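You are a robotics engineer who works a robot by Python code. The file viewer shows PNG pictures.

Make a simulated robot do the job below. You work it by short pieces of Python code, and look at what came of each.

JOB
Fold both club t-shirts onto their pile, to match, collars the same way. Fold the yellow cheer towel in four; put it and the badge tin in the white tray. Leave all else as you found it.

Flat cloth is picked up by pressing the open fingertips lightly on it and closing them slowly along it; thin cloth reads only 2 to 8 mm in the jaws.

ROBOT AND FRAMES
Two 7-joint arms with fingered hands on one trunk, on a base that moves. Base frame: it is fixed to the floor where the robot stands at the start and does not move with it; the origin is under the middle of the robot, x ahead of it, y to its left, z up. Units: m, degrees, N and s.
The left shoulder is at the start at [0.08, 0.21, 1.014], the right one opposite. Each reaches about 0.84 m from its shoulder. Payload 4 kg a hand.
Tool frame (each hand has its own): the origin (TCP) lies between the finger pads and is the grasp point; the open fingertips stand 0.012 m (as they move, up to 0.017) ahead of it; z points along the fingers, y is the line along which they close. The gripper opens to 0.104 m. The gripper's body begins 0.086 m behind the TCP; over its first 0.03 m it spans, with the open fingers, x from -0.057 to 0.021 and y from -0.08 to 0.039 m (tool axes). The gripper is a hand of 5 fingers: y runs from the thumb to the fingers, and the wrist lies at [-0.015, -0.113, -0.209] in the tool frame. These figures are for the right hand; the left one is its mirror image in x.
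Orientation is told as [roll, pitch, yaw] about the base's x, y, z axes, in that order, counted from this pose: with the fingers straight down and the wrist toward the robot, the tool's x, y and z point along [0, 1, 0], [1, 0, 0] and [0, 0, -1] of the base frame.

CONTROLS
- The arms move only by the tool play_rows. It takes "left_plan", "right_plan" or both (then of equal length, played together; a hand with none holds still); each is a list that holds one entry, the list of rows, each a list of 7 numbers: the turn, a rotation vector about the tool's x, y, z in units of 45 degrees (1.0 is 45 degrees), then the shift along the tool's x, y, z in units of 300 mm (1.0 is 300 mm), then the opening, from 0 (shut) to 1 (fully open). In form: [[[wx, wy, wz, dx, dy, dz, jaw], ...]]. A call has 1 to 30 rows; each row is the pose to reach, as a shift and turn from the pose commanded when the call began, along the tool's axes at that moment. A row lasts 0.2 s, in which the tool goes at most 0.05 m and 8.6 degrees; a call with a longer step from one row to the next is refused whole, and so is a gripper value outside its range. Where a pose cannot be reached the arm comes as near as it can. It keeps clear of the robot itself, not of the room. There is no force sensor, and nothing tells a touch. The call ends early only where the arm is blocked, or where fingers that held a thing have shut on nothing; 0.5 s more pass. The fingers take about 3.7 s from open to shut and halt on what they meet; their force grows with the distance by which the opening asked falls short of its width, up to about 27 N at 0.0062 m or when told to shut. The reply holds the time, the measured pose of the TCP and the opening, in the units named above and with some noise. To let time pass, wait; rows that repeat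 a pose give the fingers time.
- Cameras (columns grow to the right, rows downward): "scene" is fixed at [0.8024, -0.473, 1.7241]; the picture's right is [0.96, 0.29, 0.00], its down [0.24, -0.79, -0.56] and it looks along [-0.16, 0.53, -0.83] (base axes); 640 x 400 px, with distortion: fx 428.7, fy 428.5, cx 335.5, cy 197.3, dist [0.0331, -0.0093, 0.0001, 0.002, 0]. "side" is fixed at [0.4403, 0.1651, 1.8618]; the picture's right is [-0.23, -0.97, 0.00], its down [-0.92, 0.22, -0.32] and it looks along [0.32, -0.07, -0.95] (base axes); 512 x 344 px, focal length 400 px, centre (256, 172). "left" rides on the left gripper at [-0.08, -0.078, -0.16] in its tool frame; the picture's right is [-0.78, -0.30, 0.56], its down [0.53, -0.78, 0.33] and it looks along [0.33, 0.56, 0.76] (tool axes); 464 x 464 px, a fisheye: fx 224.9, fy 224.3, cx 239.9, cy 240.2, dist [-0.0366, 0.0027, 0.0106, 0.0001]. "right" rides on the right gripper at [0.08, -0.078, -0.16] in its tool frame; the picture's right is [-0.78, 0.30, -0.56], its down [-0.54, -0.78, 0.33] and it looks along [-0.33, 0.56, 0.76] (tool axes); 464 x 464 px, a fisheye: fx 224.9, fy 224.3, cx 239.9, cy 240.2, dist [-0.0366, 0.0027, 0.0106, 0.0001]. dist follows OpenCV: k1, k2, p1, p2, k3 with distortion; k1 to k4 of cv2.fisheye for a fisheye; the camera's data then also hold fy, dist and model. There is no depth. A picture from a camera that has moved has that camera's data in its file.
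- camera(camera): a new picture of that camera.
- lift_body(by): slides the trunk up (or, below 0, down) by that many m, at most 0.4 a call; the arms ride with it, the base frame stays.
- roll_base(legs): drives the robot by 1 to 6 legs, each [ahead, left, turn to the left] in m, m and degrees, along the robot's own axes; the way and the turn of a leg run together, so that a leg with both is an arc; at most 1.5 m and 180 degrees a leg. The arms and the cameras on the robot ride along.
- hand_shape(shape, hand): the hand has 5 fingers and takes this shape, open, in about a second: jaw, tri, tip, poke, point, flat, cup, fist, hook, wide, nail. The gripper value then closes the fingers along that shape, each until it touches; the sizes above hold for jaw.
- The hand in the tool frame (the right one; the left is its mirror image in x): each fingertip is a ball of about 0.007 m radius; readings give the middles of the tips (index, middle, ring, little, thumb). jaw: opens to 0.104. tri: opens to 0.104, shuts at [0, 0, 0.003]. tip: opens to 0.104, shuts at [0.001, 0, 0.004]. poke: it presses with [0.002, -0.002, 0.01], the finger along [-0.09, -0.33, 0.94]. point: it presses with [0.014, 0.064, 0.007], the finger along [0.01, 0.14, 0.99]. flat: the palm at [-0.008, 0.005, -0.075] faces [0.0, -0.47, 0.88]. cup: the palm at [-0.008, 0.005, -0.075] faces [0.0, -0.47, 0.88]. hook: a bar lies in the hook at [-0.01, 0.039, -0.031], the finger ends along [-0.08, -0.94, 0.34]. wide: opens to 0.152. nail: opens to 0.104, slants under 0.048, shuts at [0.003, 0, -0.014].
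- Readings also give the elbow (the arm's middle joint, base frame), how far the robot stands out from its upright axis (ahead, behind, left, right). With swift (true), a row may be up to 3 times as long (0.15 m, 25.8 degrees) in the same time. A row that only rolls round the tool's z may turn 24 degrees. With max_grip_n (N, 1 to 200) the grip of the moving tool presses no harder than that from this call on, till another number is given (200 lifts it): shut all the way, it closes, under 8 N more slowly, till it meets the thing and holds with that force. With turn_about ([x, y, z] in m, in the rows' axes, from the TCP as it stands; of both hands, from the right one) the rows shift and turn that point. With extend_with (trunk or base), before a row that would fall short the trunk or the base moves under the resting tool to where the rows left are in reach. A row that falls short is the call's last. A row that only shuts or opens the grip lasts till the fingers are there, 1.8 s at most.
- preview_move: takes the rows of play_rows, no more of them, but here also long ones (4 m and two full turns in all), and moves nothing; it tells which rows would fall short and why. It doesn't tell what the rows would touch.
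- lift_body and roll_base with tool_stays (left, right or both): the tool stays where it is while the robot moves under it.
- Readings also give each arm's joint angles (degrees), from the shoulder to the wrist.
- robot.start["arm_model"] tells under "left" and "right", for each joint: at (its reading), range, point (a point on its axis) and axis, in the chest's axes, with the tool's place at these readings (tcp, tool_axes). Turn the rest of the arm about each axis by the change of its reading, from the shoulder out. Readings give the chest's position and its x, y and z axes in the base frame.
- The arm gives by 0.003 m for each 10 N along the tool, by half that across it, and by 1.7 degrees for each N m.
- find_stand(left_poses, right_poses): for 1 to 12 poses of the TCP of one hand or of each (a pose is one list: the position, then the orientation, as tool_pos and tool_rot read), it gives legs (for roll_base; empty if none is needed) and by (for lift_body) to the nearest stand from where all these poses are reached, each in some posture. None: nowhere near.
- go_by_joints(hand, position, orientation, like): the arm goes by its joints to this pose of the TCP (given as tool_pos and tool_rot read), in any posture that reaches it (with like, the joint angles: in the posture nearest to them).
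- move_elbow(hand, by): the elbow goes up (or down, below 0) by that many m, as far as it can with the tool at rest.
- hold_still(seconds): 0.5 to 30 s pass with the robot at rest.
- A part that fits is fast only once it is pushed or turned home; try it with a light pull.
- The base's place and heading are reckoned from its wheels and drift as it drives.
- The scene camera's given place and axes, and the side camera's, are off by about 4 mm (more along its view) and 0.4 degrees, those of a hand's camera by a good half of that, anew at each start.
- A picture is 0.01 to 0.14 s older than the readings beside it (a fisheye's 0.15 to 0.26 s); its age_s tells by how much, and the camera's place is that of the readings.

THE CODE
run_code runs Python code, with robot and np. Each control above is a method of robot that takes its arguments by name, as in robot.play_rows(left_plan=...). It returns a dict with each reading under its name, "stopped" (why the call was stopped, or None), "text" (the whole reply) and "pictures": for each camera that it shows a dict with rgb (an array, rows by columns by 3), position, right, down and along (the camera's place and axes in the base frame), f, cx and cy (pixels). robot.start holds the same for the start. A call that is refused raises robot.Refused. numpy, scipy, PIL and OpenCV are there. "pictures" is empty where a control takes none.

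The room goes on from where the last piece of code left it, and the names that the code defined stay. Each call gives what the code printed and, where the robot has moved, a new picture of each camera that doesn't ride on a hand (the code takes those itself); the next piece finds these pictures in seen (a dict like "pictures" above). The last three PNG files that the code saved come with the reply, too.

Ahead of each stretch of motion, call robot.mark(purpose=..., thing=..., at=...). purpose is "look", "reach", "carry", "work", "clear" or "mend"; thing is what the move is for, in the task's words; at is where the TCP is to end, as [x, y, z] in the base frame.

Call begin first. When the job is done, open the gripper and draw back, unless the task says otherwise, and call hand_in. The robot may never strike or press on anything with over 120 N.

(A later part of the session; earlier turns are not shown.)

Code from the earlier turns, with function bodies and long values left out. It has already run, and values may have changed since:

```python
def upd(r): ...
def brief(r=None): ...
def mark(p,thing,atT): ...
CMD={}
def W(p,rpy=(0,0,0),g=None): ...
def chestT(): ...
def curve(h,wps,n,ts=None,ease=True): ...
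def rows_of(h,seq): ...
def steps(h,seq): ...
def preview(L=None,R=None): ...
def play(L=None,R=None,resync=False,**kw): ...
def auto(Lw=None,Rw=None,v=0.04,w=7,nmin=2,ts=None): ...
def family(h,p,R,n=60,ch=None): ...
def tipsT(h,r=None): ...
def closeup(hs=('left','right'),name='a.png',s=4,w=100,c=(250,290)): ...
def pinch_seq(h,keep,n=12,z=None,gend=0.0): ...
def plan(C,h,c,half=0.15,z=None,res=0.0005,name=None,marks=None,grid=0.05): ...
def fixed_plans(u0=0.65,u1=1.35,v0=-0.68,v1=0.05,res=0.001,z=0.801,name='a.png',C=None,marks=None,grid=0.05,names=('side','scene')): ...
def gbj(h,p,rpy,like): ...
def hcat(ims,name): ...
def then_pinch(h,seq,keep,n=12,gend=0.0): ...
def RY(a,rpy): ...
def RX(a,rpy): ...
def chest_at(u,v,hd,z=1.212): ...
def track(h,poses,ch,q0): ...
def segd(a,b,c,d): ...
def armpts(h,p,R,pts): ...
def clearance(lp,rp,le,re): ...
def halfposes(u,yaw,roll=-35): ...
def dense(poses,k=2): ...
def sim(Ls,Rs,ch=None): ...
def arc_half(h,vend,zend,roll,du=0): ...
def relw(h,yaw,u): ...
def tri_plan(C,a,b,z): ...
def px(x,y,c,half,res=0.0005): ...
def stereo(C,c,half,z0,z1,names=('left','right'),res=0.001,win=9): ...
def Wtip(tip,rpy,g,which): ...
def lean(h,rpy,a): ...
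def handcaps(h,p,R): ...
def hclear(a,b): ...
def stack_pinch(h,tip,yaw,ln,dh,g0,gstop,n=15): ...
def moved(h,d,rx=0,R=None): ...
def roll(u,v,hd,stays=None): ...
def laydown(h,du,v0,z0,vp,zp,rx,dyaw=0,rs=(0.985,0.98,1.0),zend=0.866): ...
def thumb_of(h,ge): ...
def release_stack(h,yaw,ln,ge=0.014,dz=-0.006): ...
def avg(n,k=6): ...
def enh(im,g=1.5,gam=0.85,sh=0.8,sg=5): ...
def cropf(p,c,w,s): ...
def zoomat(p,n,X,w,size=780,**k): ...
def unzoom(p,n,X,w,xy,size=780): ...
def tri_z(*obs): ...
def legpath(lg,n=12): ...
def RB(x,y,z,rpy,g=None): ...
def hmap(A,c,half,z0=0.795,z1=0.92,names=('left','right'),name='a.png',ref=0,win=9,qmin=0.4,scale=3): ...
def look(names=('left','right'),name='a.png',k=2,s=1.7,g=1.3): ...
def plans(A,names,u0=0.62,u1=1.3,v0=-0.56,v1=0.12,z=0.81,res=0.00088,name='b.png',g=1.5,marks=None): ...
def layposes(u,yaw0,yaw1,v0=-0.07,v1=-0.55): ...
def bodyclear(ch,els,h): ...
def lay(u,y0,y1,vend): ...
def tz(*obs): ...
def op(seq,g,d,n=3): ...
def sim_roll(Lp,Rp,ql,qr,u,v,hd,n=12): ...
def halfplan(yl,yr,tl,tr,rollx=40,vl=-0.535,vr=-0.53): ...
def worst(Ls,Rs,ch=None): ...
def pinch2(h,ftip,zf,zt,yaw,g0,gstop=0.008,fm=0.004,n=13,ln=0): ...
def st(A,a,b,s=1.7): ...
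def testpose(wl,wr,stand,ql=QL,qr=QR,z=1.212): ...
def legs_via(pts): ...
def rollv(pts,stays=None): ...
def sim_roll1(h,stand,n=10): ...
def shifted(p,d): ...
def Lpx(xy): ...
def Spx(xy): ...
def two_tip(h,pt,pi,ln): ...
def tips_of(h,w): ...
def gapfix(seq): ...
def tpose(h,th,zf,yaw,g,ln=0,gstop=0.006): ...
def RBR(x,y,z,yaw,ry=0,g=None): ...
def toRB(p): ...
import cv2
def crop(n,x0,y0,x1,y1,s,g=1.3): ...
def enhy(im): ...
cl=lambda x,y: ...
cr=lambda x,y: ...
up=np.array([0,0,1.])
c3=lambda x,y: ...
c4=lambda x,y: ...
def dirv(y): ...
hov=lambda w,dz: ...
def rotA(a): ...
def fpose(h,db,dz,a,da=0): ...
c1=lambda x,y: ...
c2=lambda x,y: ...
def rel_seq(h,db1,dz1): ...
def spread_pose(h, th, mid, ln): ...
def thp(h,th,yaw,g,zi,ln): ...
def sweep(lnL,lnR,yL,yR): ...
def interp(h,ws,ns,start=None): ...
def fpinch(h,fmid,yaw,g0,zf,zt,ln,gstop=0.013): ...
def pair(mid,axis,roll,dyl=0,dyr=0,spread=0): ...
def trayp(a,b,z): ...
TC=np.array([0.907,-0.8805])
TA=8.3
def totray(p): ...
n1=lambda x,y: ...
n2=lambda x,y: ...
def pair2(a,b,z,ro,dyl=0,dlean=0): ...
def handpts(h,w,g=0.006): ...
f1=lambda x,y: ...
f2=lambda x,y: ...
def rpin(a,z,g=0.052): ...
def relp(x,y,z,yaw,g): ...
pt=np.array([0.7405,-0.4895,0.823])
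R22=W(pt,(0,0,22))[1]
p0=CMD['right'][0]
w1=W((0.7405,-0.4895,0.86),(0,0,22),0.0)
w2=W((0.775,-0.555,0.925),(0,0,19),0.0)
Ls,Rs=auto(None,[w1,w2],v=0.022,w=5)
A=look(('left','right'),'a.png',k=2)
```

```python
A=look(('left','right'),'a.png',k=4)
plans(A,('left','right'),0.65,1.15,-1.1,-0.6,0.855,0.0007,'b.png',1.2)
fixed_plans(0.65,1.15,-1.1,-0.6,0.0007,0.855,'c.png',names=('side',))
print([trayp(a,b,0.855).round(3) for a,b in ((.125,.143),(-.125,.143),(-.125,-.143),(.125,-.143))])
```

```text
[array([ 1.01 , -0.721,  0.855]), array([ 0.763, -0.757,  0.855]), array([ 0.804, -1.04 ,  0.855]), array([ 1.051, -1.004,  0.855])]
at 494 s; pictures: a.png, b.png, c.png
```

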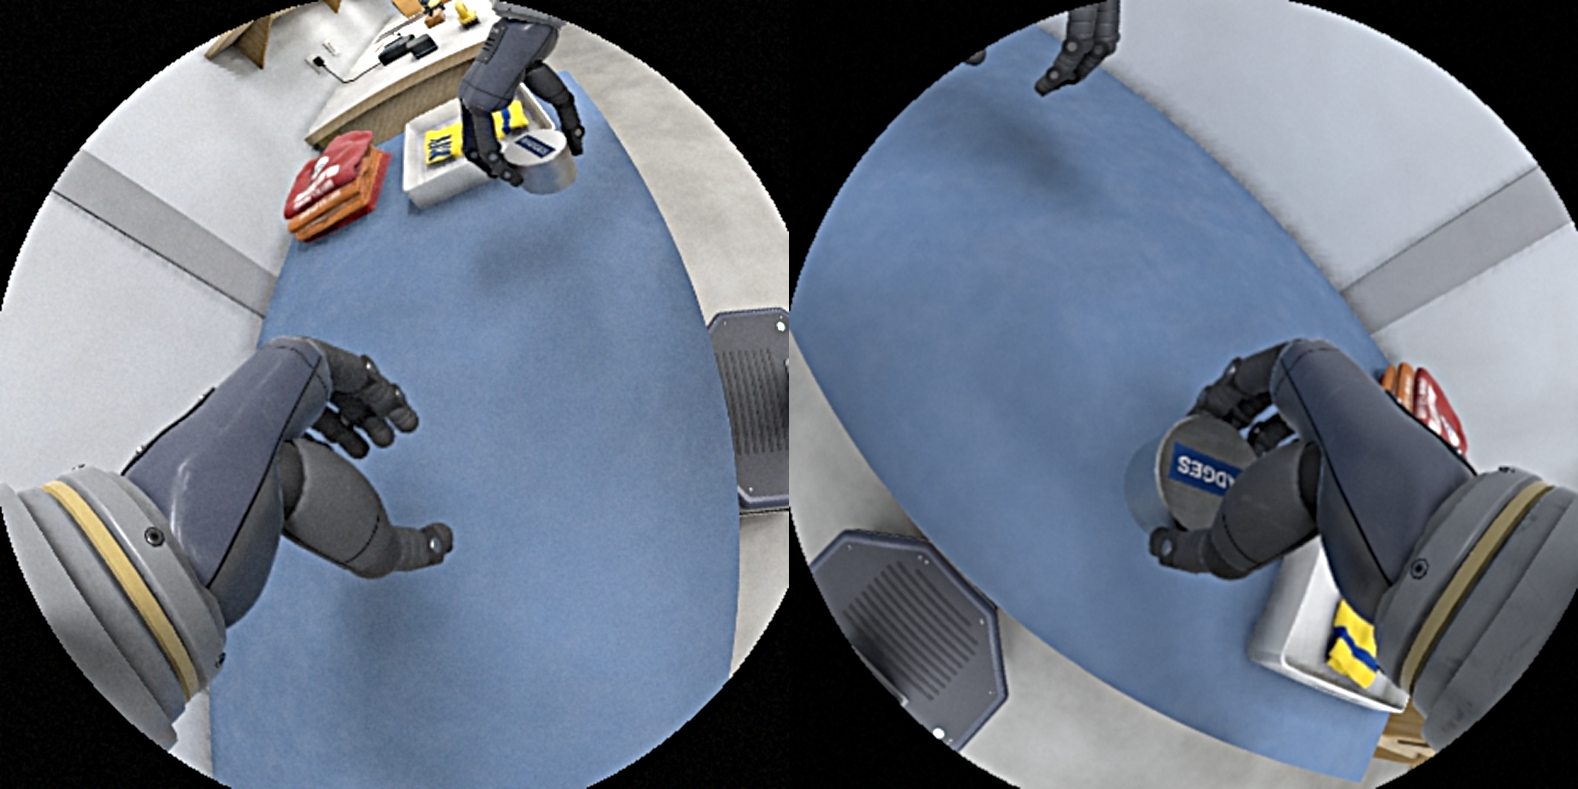

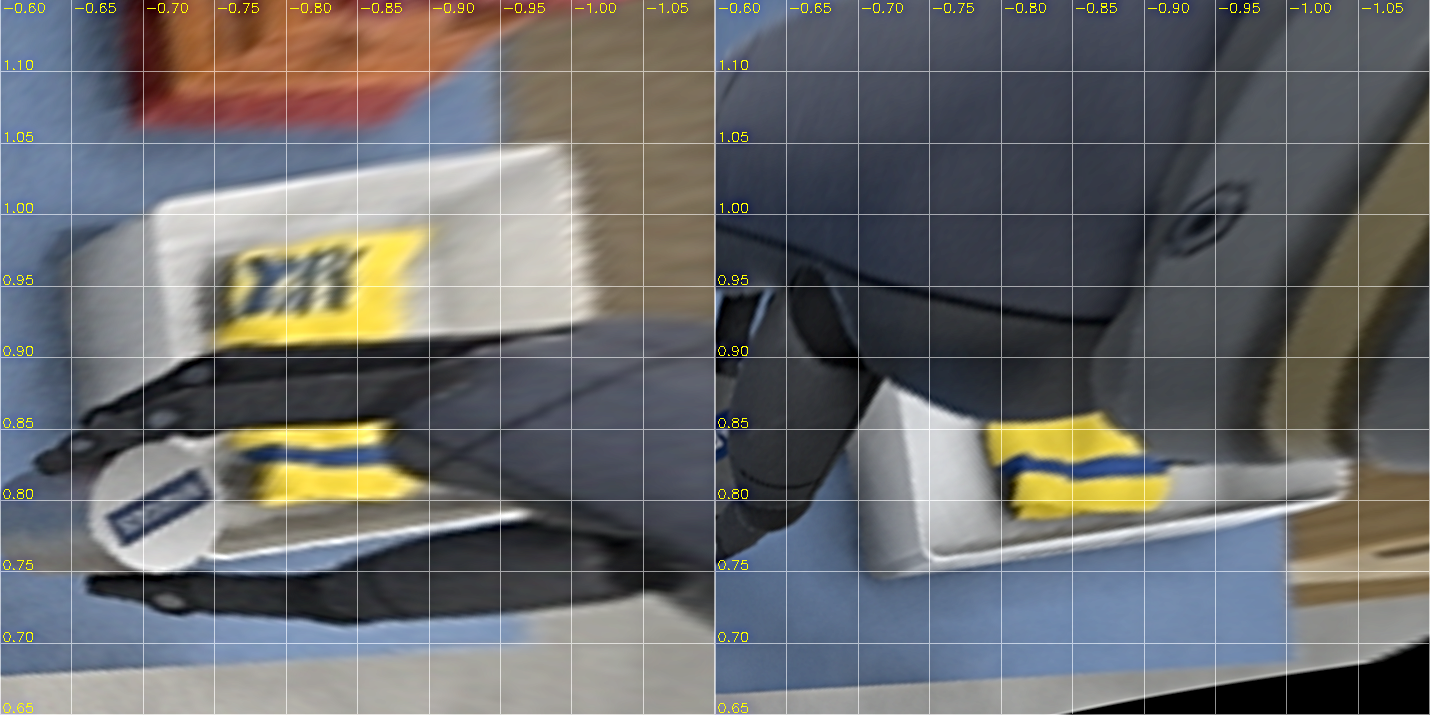

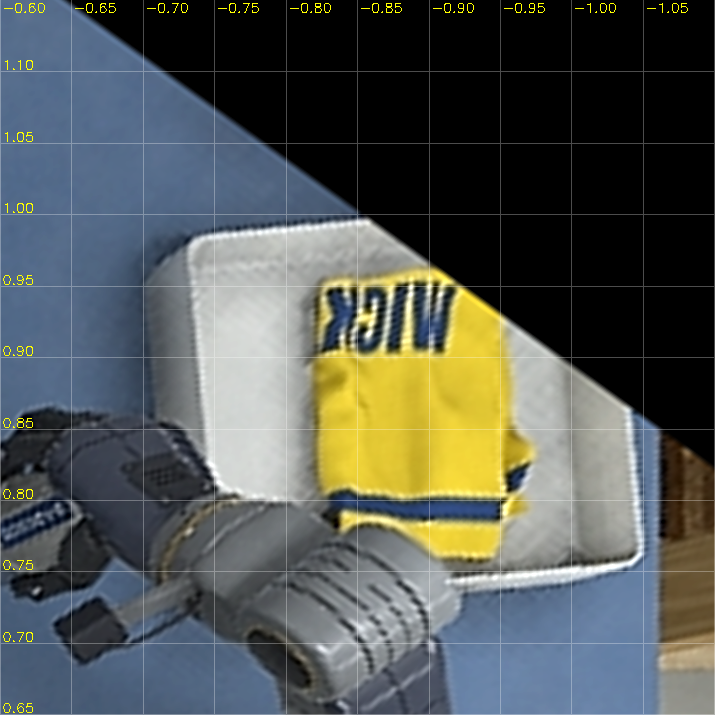

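```python
TC=np.array([0.904,-0.873]);TA=8.9
p=trayp(0,0.094,0.829)
mark('carry','badge tin',p)
w1=W((0.85,-0.70,0.925),(0,0,13),0.0)
w2=W(trayp(0,0.094,0.90),(0,0,10),0.0)
Ls,Rs=auto(None,[w1,w2],v=0.032,w=5)
print(len(Rs), preview(None,Rs)[:100])
print(np.array([s[0] for s in Rs]).round(3))
w3=W(p,(0,0,10),0.0)
print(preview(None,Rs+[w3])[:100])
```

```text
11 every row is in reach
right fingertips at the last pose, as now bent (base frame): [[1.144, -0.357, 
[[ 0.781 -0.567  0.925]
 [ 0.791 -0.584  0.925]
 [ 0.802 -0.606  0.925]
 [ 0.814 -0.63   0.925]
 [ 0.827 -0.655  0.925]
 [ 0.841 -0.681  0.925]
 [ 0.853 -0.707  0.925]
 [ 0.865 -0.73   0.92 ]
 [ 0.875 -0.751  0.912]
 [ 0.884 -0.768  0.905]
 [ 0.889 -0.78   0.9  ]]
every row is in reach
right fingertips at the last pose, as now bent (base frame): [[1.144, -0.357,
at 494 s; pictures: scene, side
```

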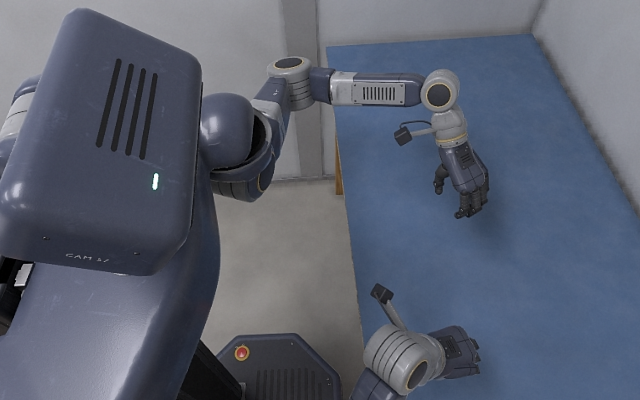

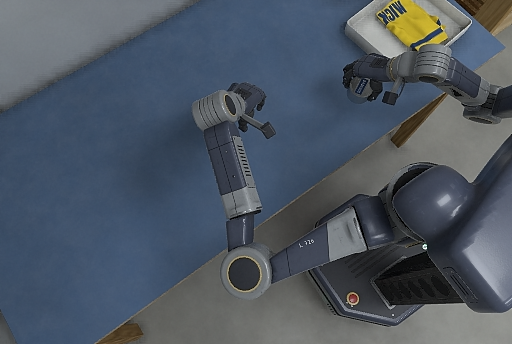

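```python
r=play(None,Rs)
brief()
A=look(('left','right'),'a.png',k=3)
plans(A,('left','right'),0.65,1.15,-1.1,-0.6,0.855,0.0007,'b.png',1.2)
```

```text
left T [ 0.8445 -0.2597  0.9749] rpyT [ -0.1   0.  -60.2] gap 0.0516 q [70.7, 73.8, -78.9, 90.0, 99.4, -73.9, -45.5] elb [ 0.52 -0.06  1.12]
right T [ 0.8891 -0.7798  0.9   ] rpyT [-0.1 -0.2 10. ] gap 0.0518 q [45.1, 28.8, -44.3, 101.1, 24.2, -83.2, -2.0] elb [ 0.53 -0.86  0.94]
base T [ 0.369 -0.545] 0.1 chest z 1.2114 clock 497.9 stopped None
at 498 s; pictures: scene, side, a.png, b.png
```

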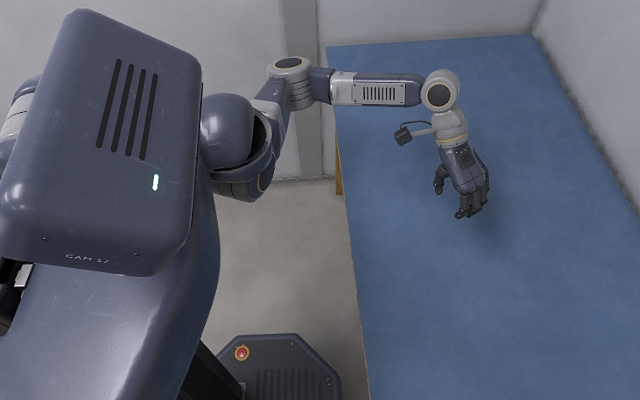

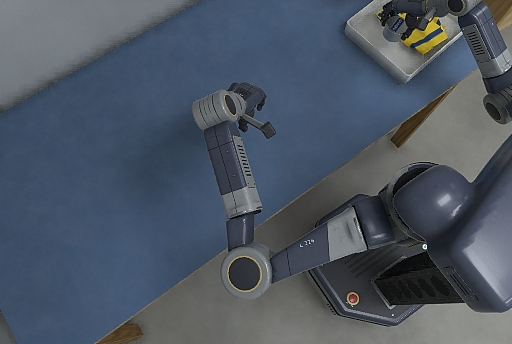

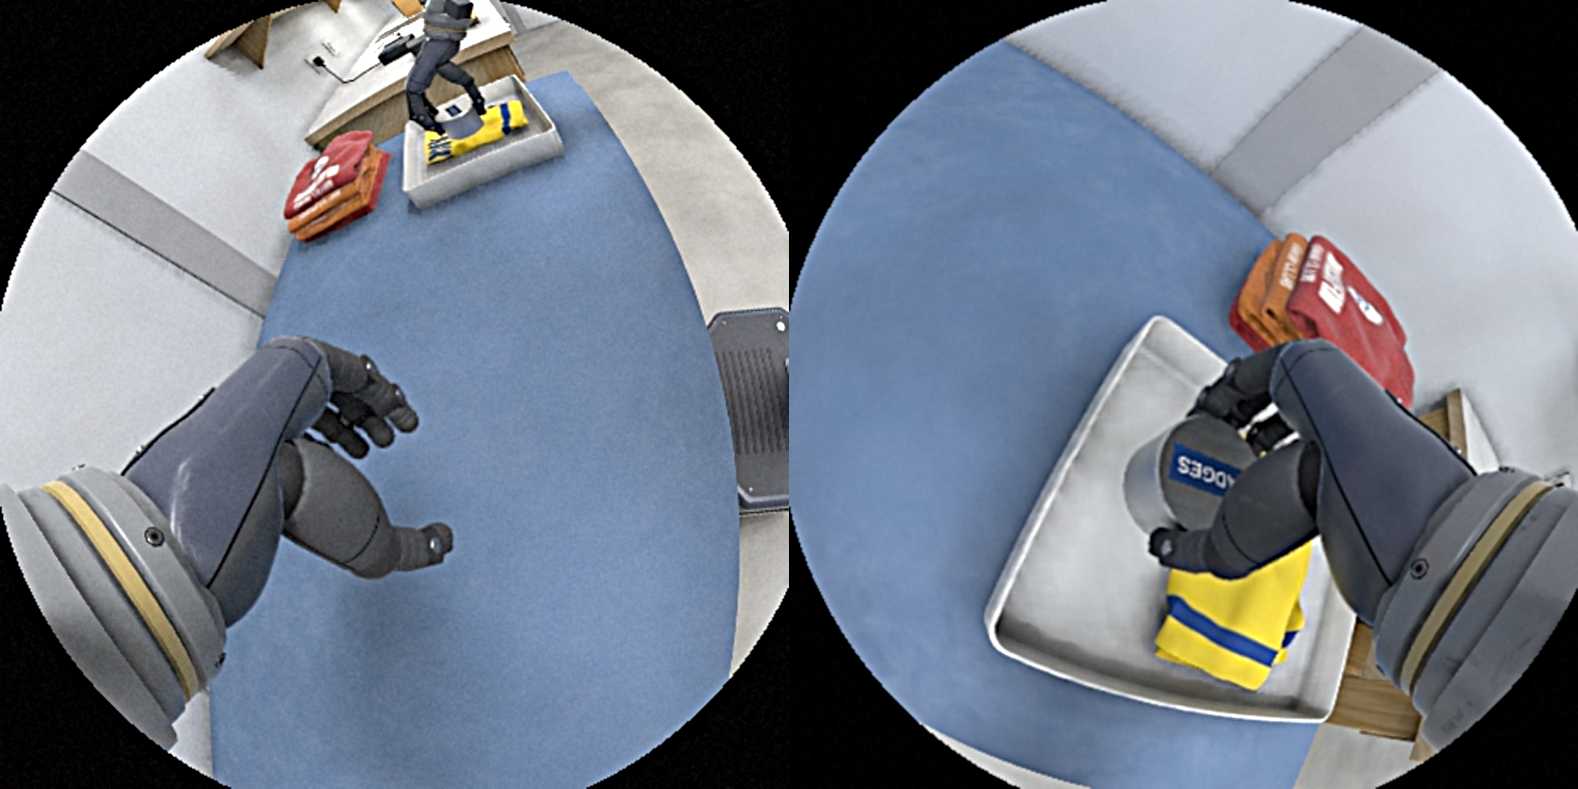

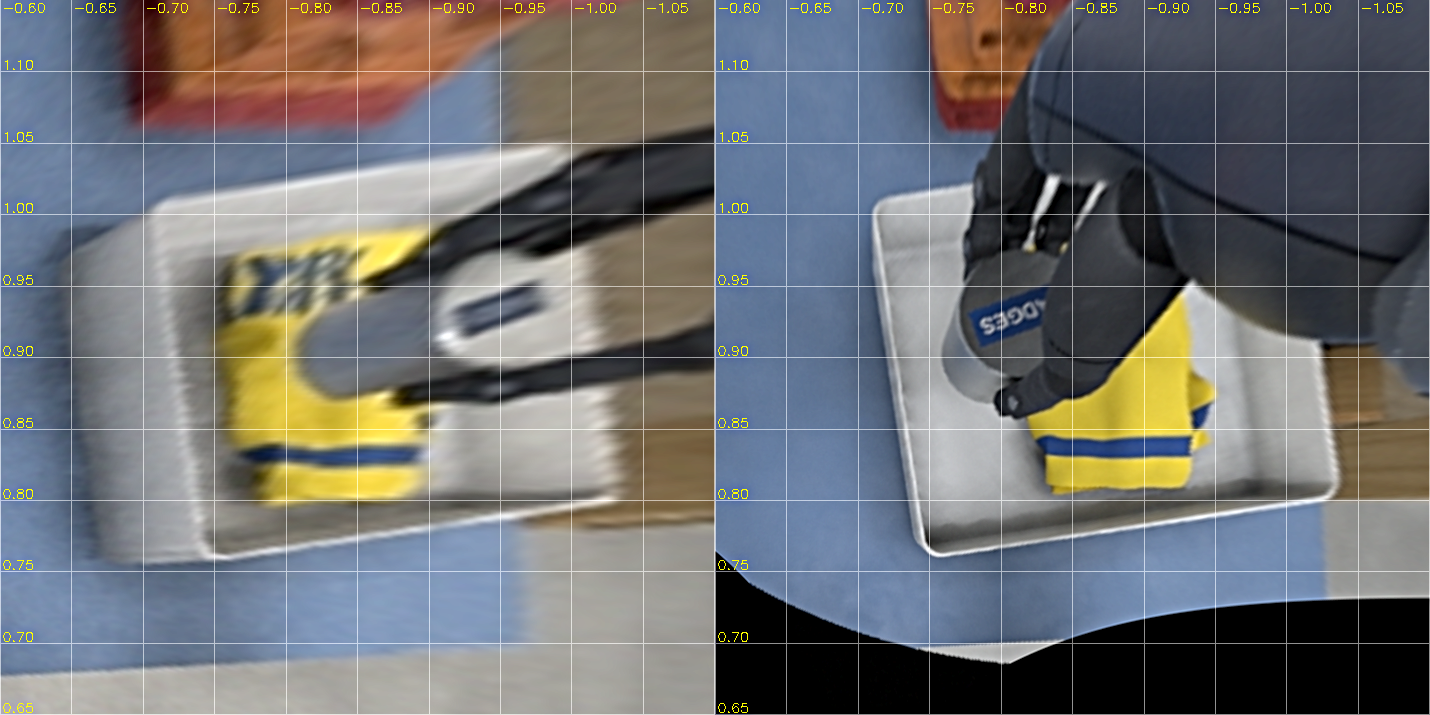

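```python
plans(A,('left','right'),0.72,1.08,-1.05,-0.68,0.812,0.0005,'b.png',1.2)
crop('right',180,200,330,350,5)
print(tipsT('right').round(3))
```

```text
[[ 0.92  -0.769  0.897]
 [ 0.924 -0.785  0.896]
 [ 0.921 -0.801  0.901]
 [ 0.925 -0.817  0.912]
 [ 0.854 -0.786  0.898]]
at 498 s; pictures: b.png
```

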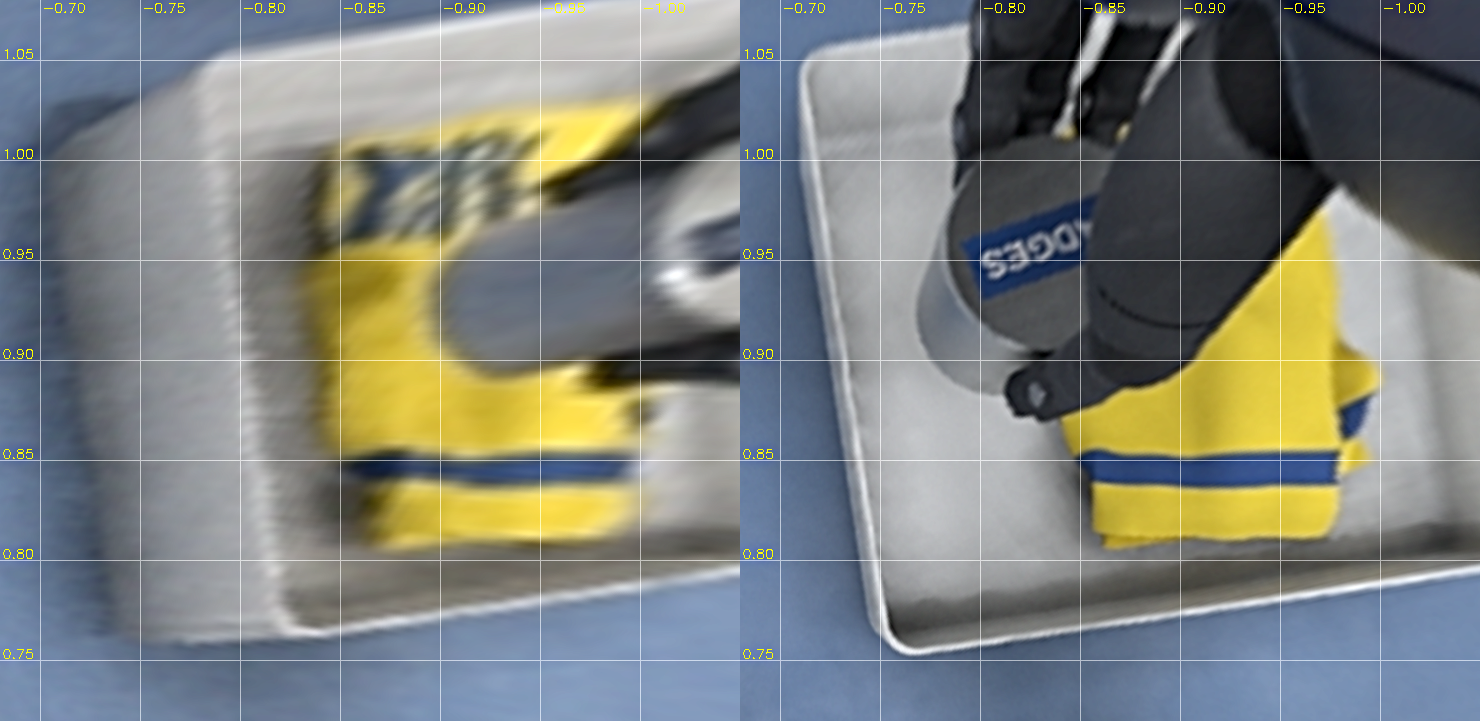

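```python
p=trayp(0,0.095,0.8275)
mark('carry','badge tin',p)
Rs=interp('right',[W(p+up*0.02,(0,0,10),0.0),W(p+up*0.005,(0,0,10),0.0),W(p,(0,0,10),0.0)],[3,2,2])
r=play(None,Rs)
brief()
A=look(('left','right'),'a.png',k=2)
```

```text
left T [ 0.8445 -0.2597  0.9748] rpyT [ -0.1   0.  -60.2] gap 0.0516 q [70.7, 73.8, -78.9, 90.0, 99.4, -73.9, -45.5] elb [ 0.52 -0.06  1.12]
right T [ 0.8892 -0.7783  0.8279] rpyT [-0.1 -0.1 10.1] gap 0.0518 q [48.1, 20.6, -47.4, 94.5, 20.5, -71.2, -7.4] elb [ 0.5  -0.83  0.93]
base T [ 0.369 -0.545] 0.1 chest z 1.2114 clock 499.8 stopped None
at 500 s; pictures: scene, side, a.png
```

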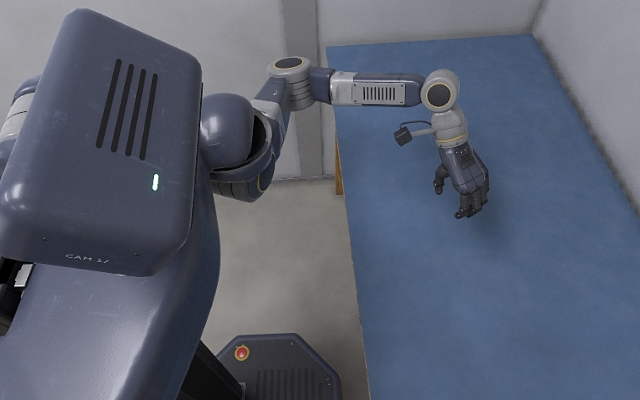

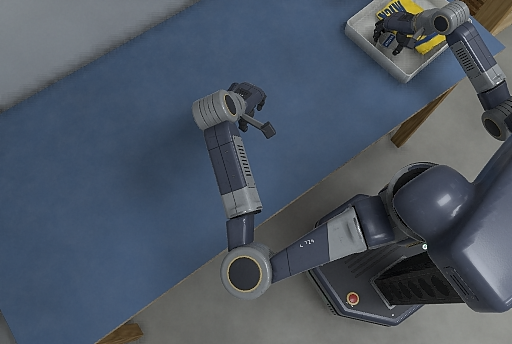

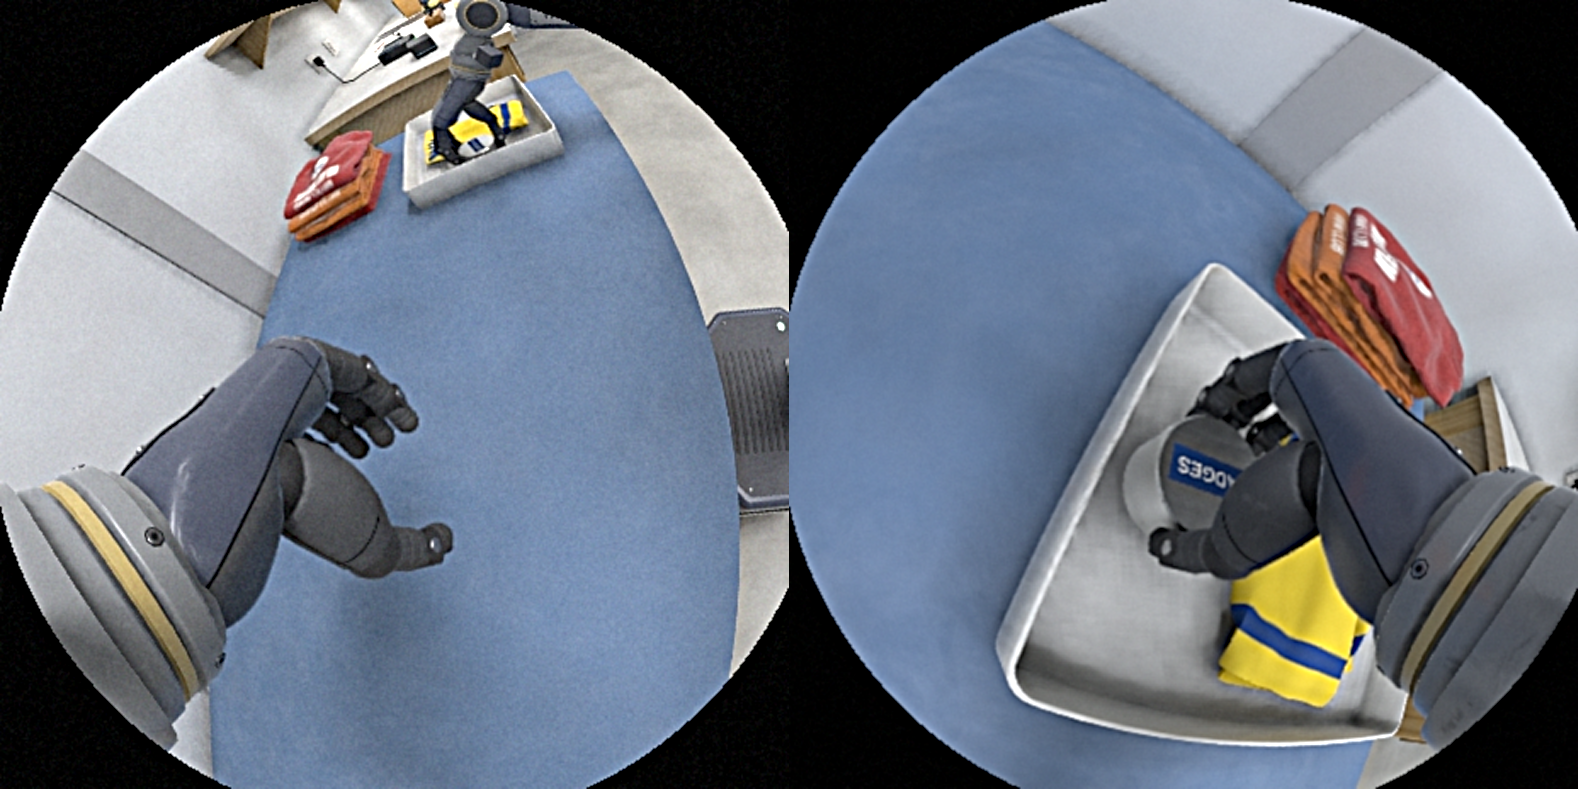

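```python
end=np.array([0.76,-0.74,1.0])
mark('clear','badge tin',end)
r=play(None,[W(p,(0,0,10),0.088)]*3)
print(r['right_opening'] if 'right_opening' in r else [k for k in r if 'right' in k])
brief()
A=look(('left','right'),'a.png',k=1)
```

```text
['right_tool_pos', 'right_tool_rot', 'right_finger_gap', 'right_shape', 'right_fingertips', 'right_joint angles', 'right_elbow', "right joints allow a turn about the tool's z of"]
left T [ 0.8445 -0.2597  0.9748] rpyT [ -0.1   0.  -60.2] gap 0.0516 q [70.7, 73.8, -78.9, 90.0, 99.4, -73.9, -45.5] elb [ 0.52 -0.06  1.12]
right T [ 0.8891 -0.7785  0.8279] rpyT [-0.1 -0.1 10. ] gap 0.0891 q [48.1, 20.6, -47.4, 94.5, 20.5, -71.2, -7.4] elb [ 0.5  -0.83  0.93]
base T [ 0.369 -0.545] 0.1 chest z 1.2114 clock 501.4 stopped None
at 501 s; pictures: scene, side, a.png
```

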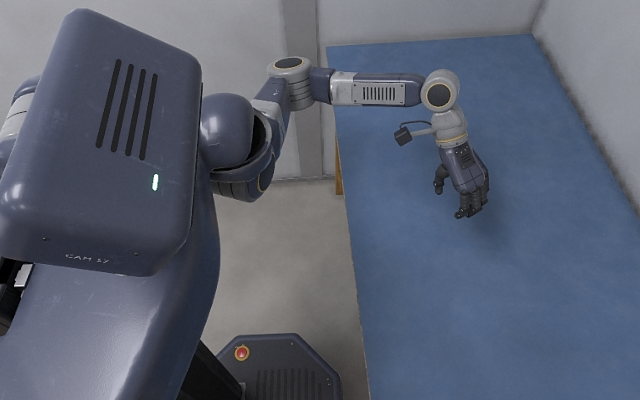

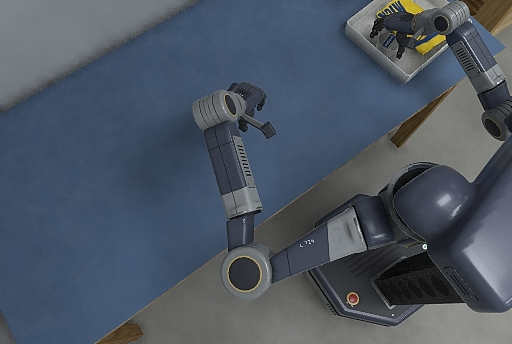

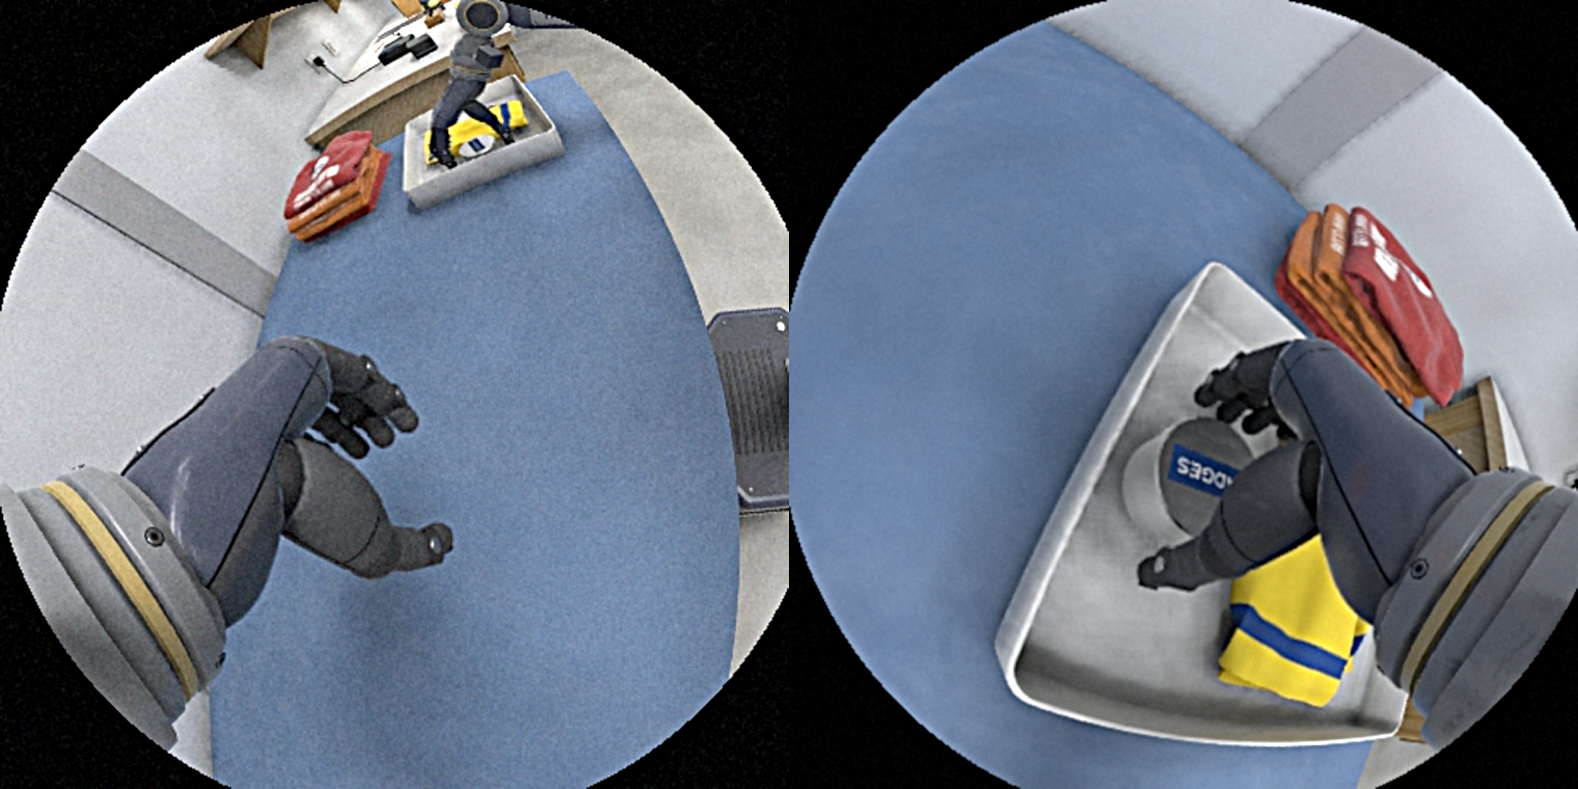

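```python
end=np.array([0.80,-0.66,1.0])
mark('clear','badge tin',end)
Ls,Rs=auto(None,[W(p+up*0.045,(0,0,10),0.088),W(p+np.array([-0.008,0.01,0.095]),(0,0,10),0.088),W(end,(0,0,5),0.088)],v=0.035,w=5)
t=preview(None,Rs);print(len(Rs),t[:200])
print(np.array([s[0] for s in Rs]).round(3))
if t.startswith('every row'):
    r=play(None,Rs);brief()
    A=look(('left','right'),'a.png',k=3)
```

```text
10 every row is in reach
right fingertips at the last pose, as now bent (base frame): [[1.035, -0.273, 0.996], [1.042, -0.289, 0.996], [1.049, -0.304, 1.0], [1.055, -0.318, 1.015], [0.945, -0.327, 0.997]
[[ 0.889 -0.779  0.844]
 [ 0.889 -0.779  0.868]
 [ 0.887 -0.776  0.899]
 [ 0.88  -0.767  0.926]
 [ 0.87  -0.755  0.948]
 [ 0.857 -0.737  0.968]
 [ 0.842 -0.717  0.984]
 [ 0.826 -0.695  0.994]
 [ 0.811 -0.675  0.999]
 [ 0.8   -0.66   1.   ]]
left T [ 0.8445 -0.2596  0.9748] rpyT [ -0.1   0.  -60.2] gap 0.0516 q [70.7, 73.8, -78.9, 90.0, 99.4, -73.9, -45.5] elb [ 0.52 -0.06  1.12]
right T [ 0.7991 -0.659   1.    ] rpyT [-0.1 -0.1  5. ] gap 0.0891 q [25.0, 37.8, -47.9, 124.0, 16.1, -112.7, 31.6] elb [ 0.6  -0.84  0.97]
base T [ 0.369 -0.545] 0.1 chest z 1.2117 clock 504.0 stopped None
at 504 s; pictures: scene, side, a.png
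```

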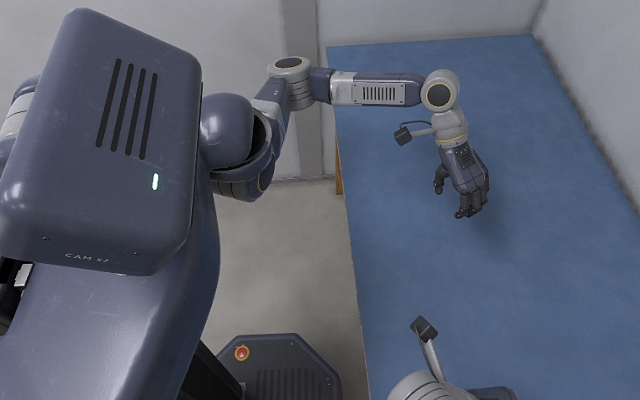

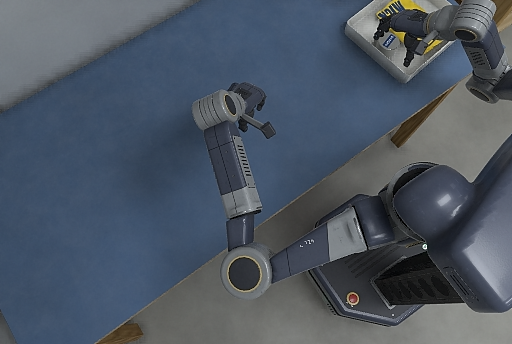

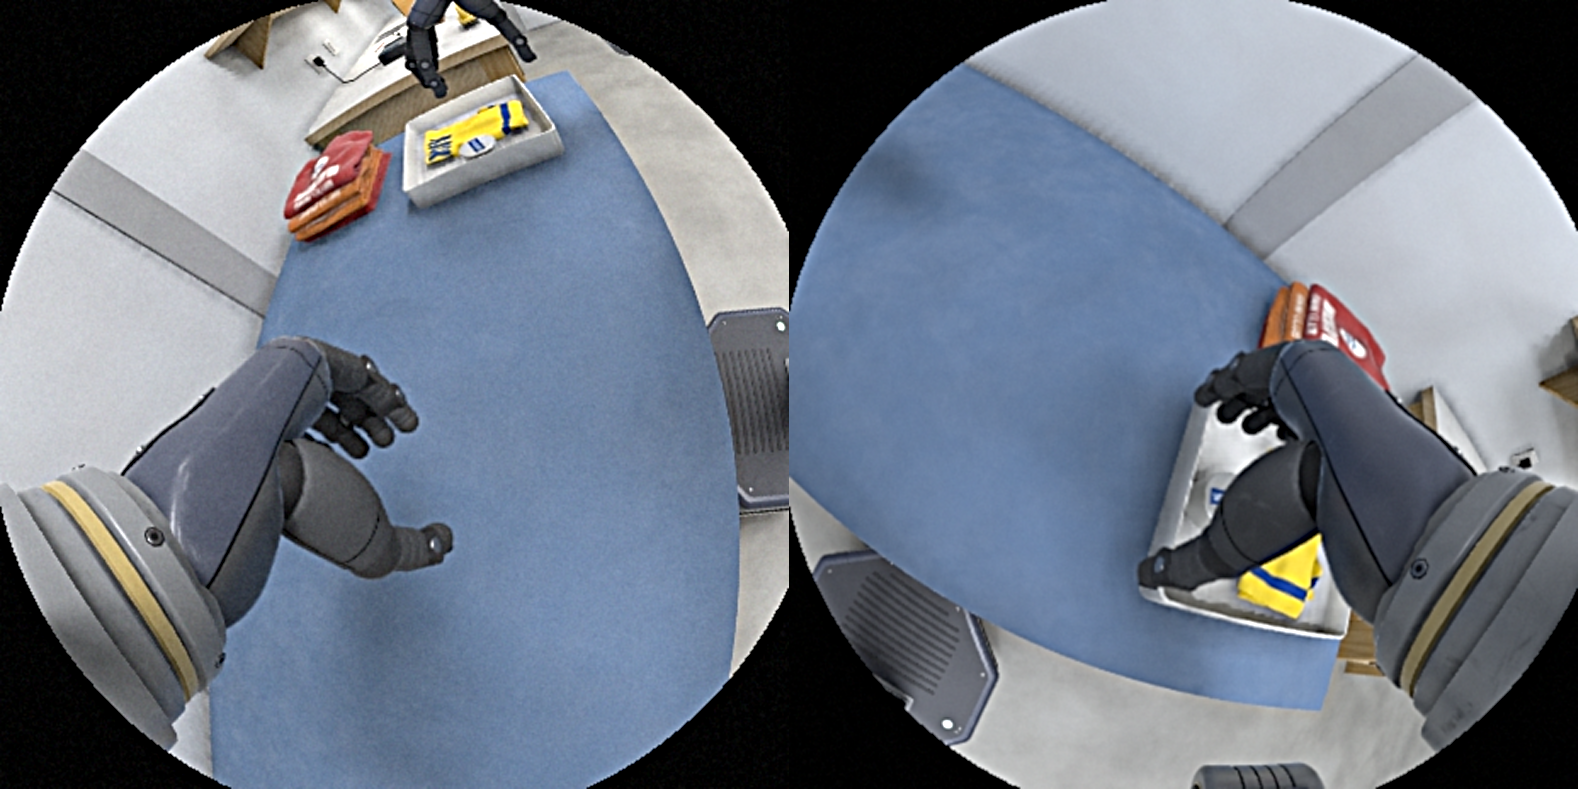

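```python
a=avg('left',8)['rgb'].astype(np.float32)
b=avg('right',8)['rgb'].astype(np.float32)
c=avg('side',6)['rgb'].astype(np.float32)
def z(im,x0,y0,x1,y1,s): return enh(cv2.resize(im[y0:y1,x0:x1],None,fx=s,fy=s,interpolation=cv2.INTER_CUBIC),g=1.1)
hcat([z(a,155,30,345,155,6)],'a.png')
hcat([z(b,260,150,370,250,6),z(c,335,0,485,100,6)],'b.png')
```

```text
at 504 s; pictures: a.png, b.png
```

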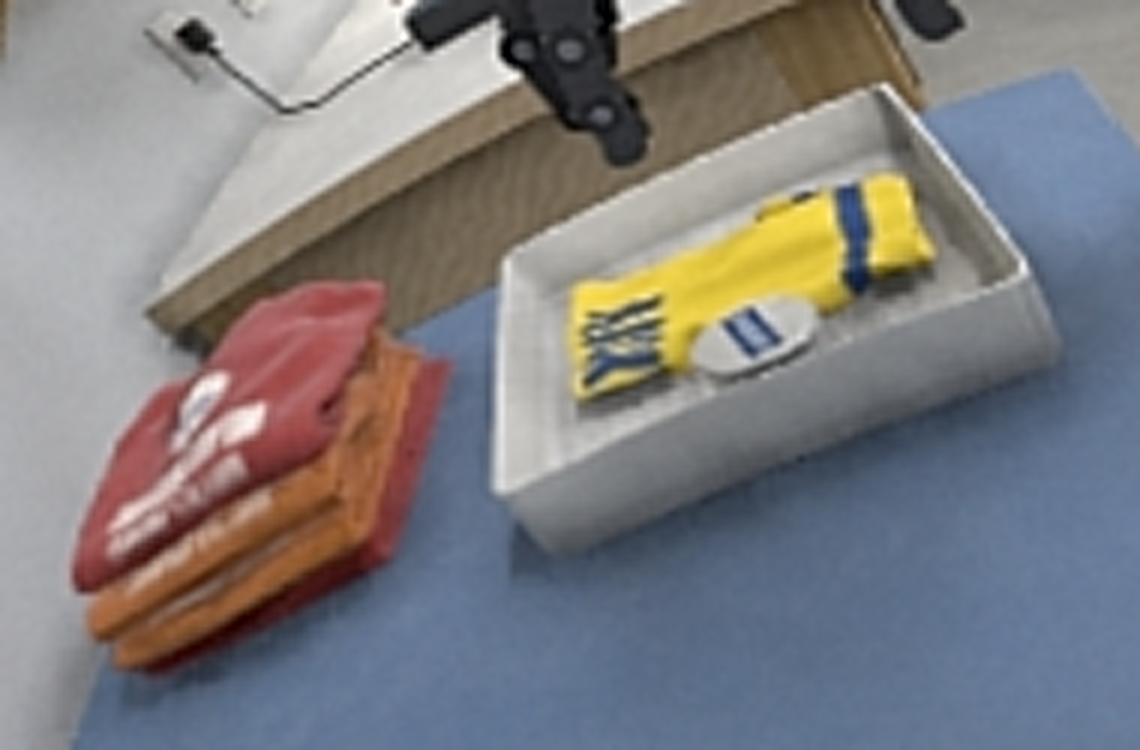

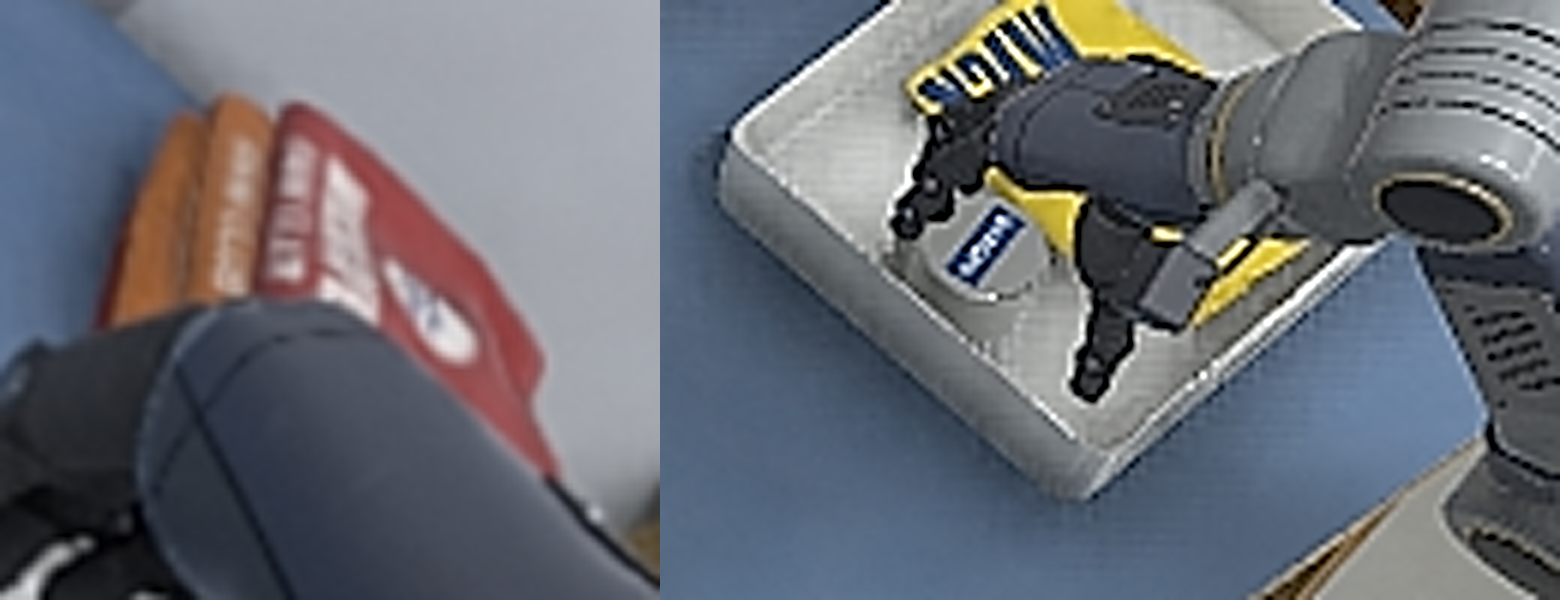

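Request:
hand_in()

```text
Handed in.
```

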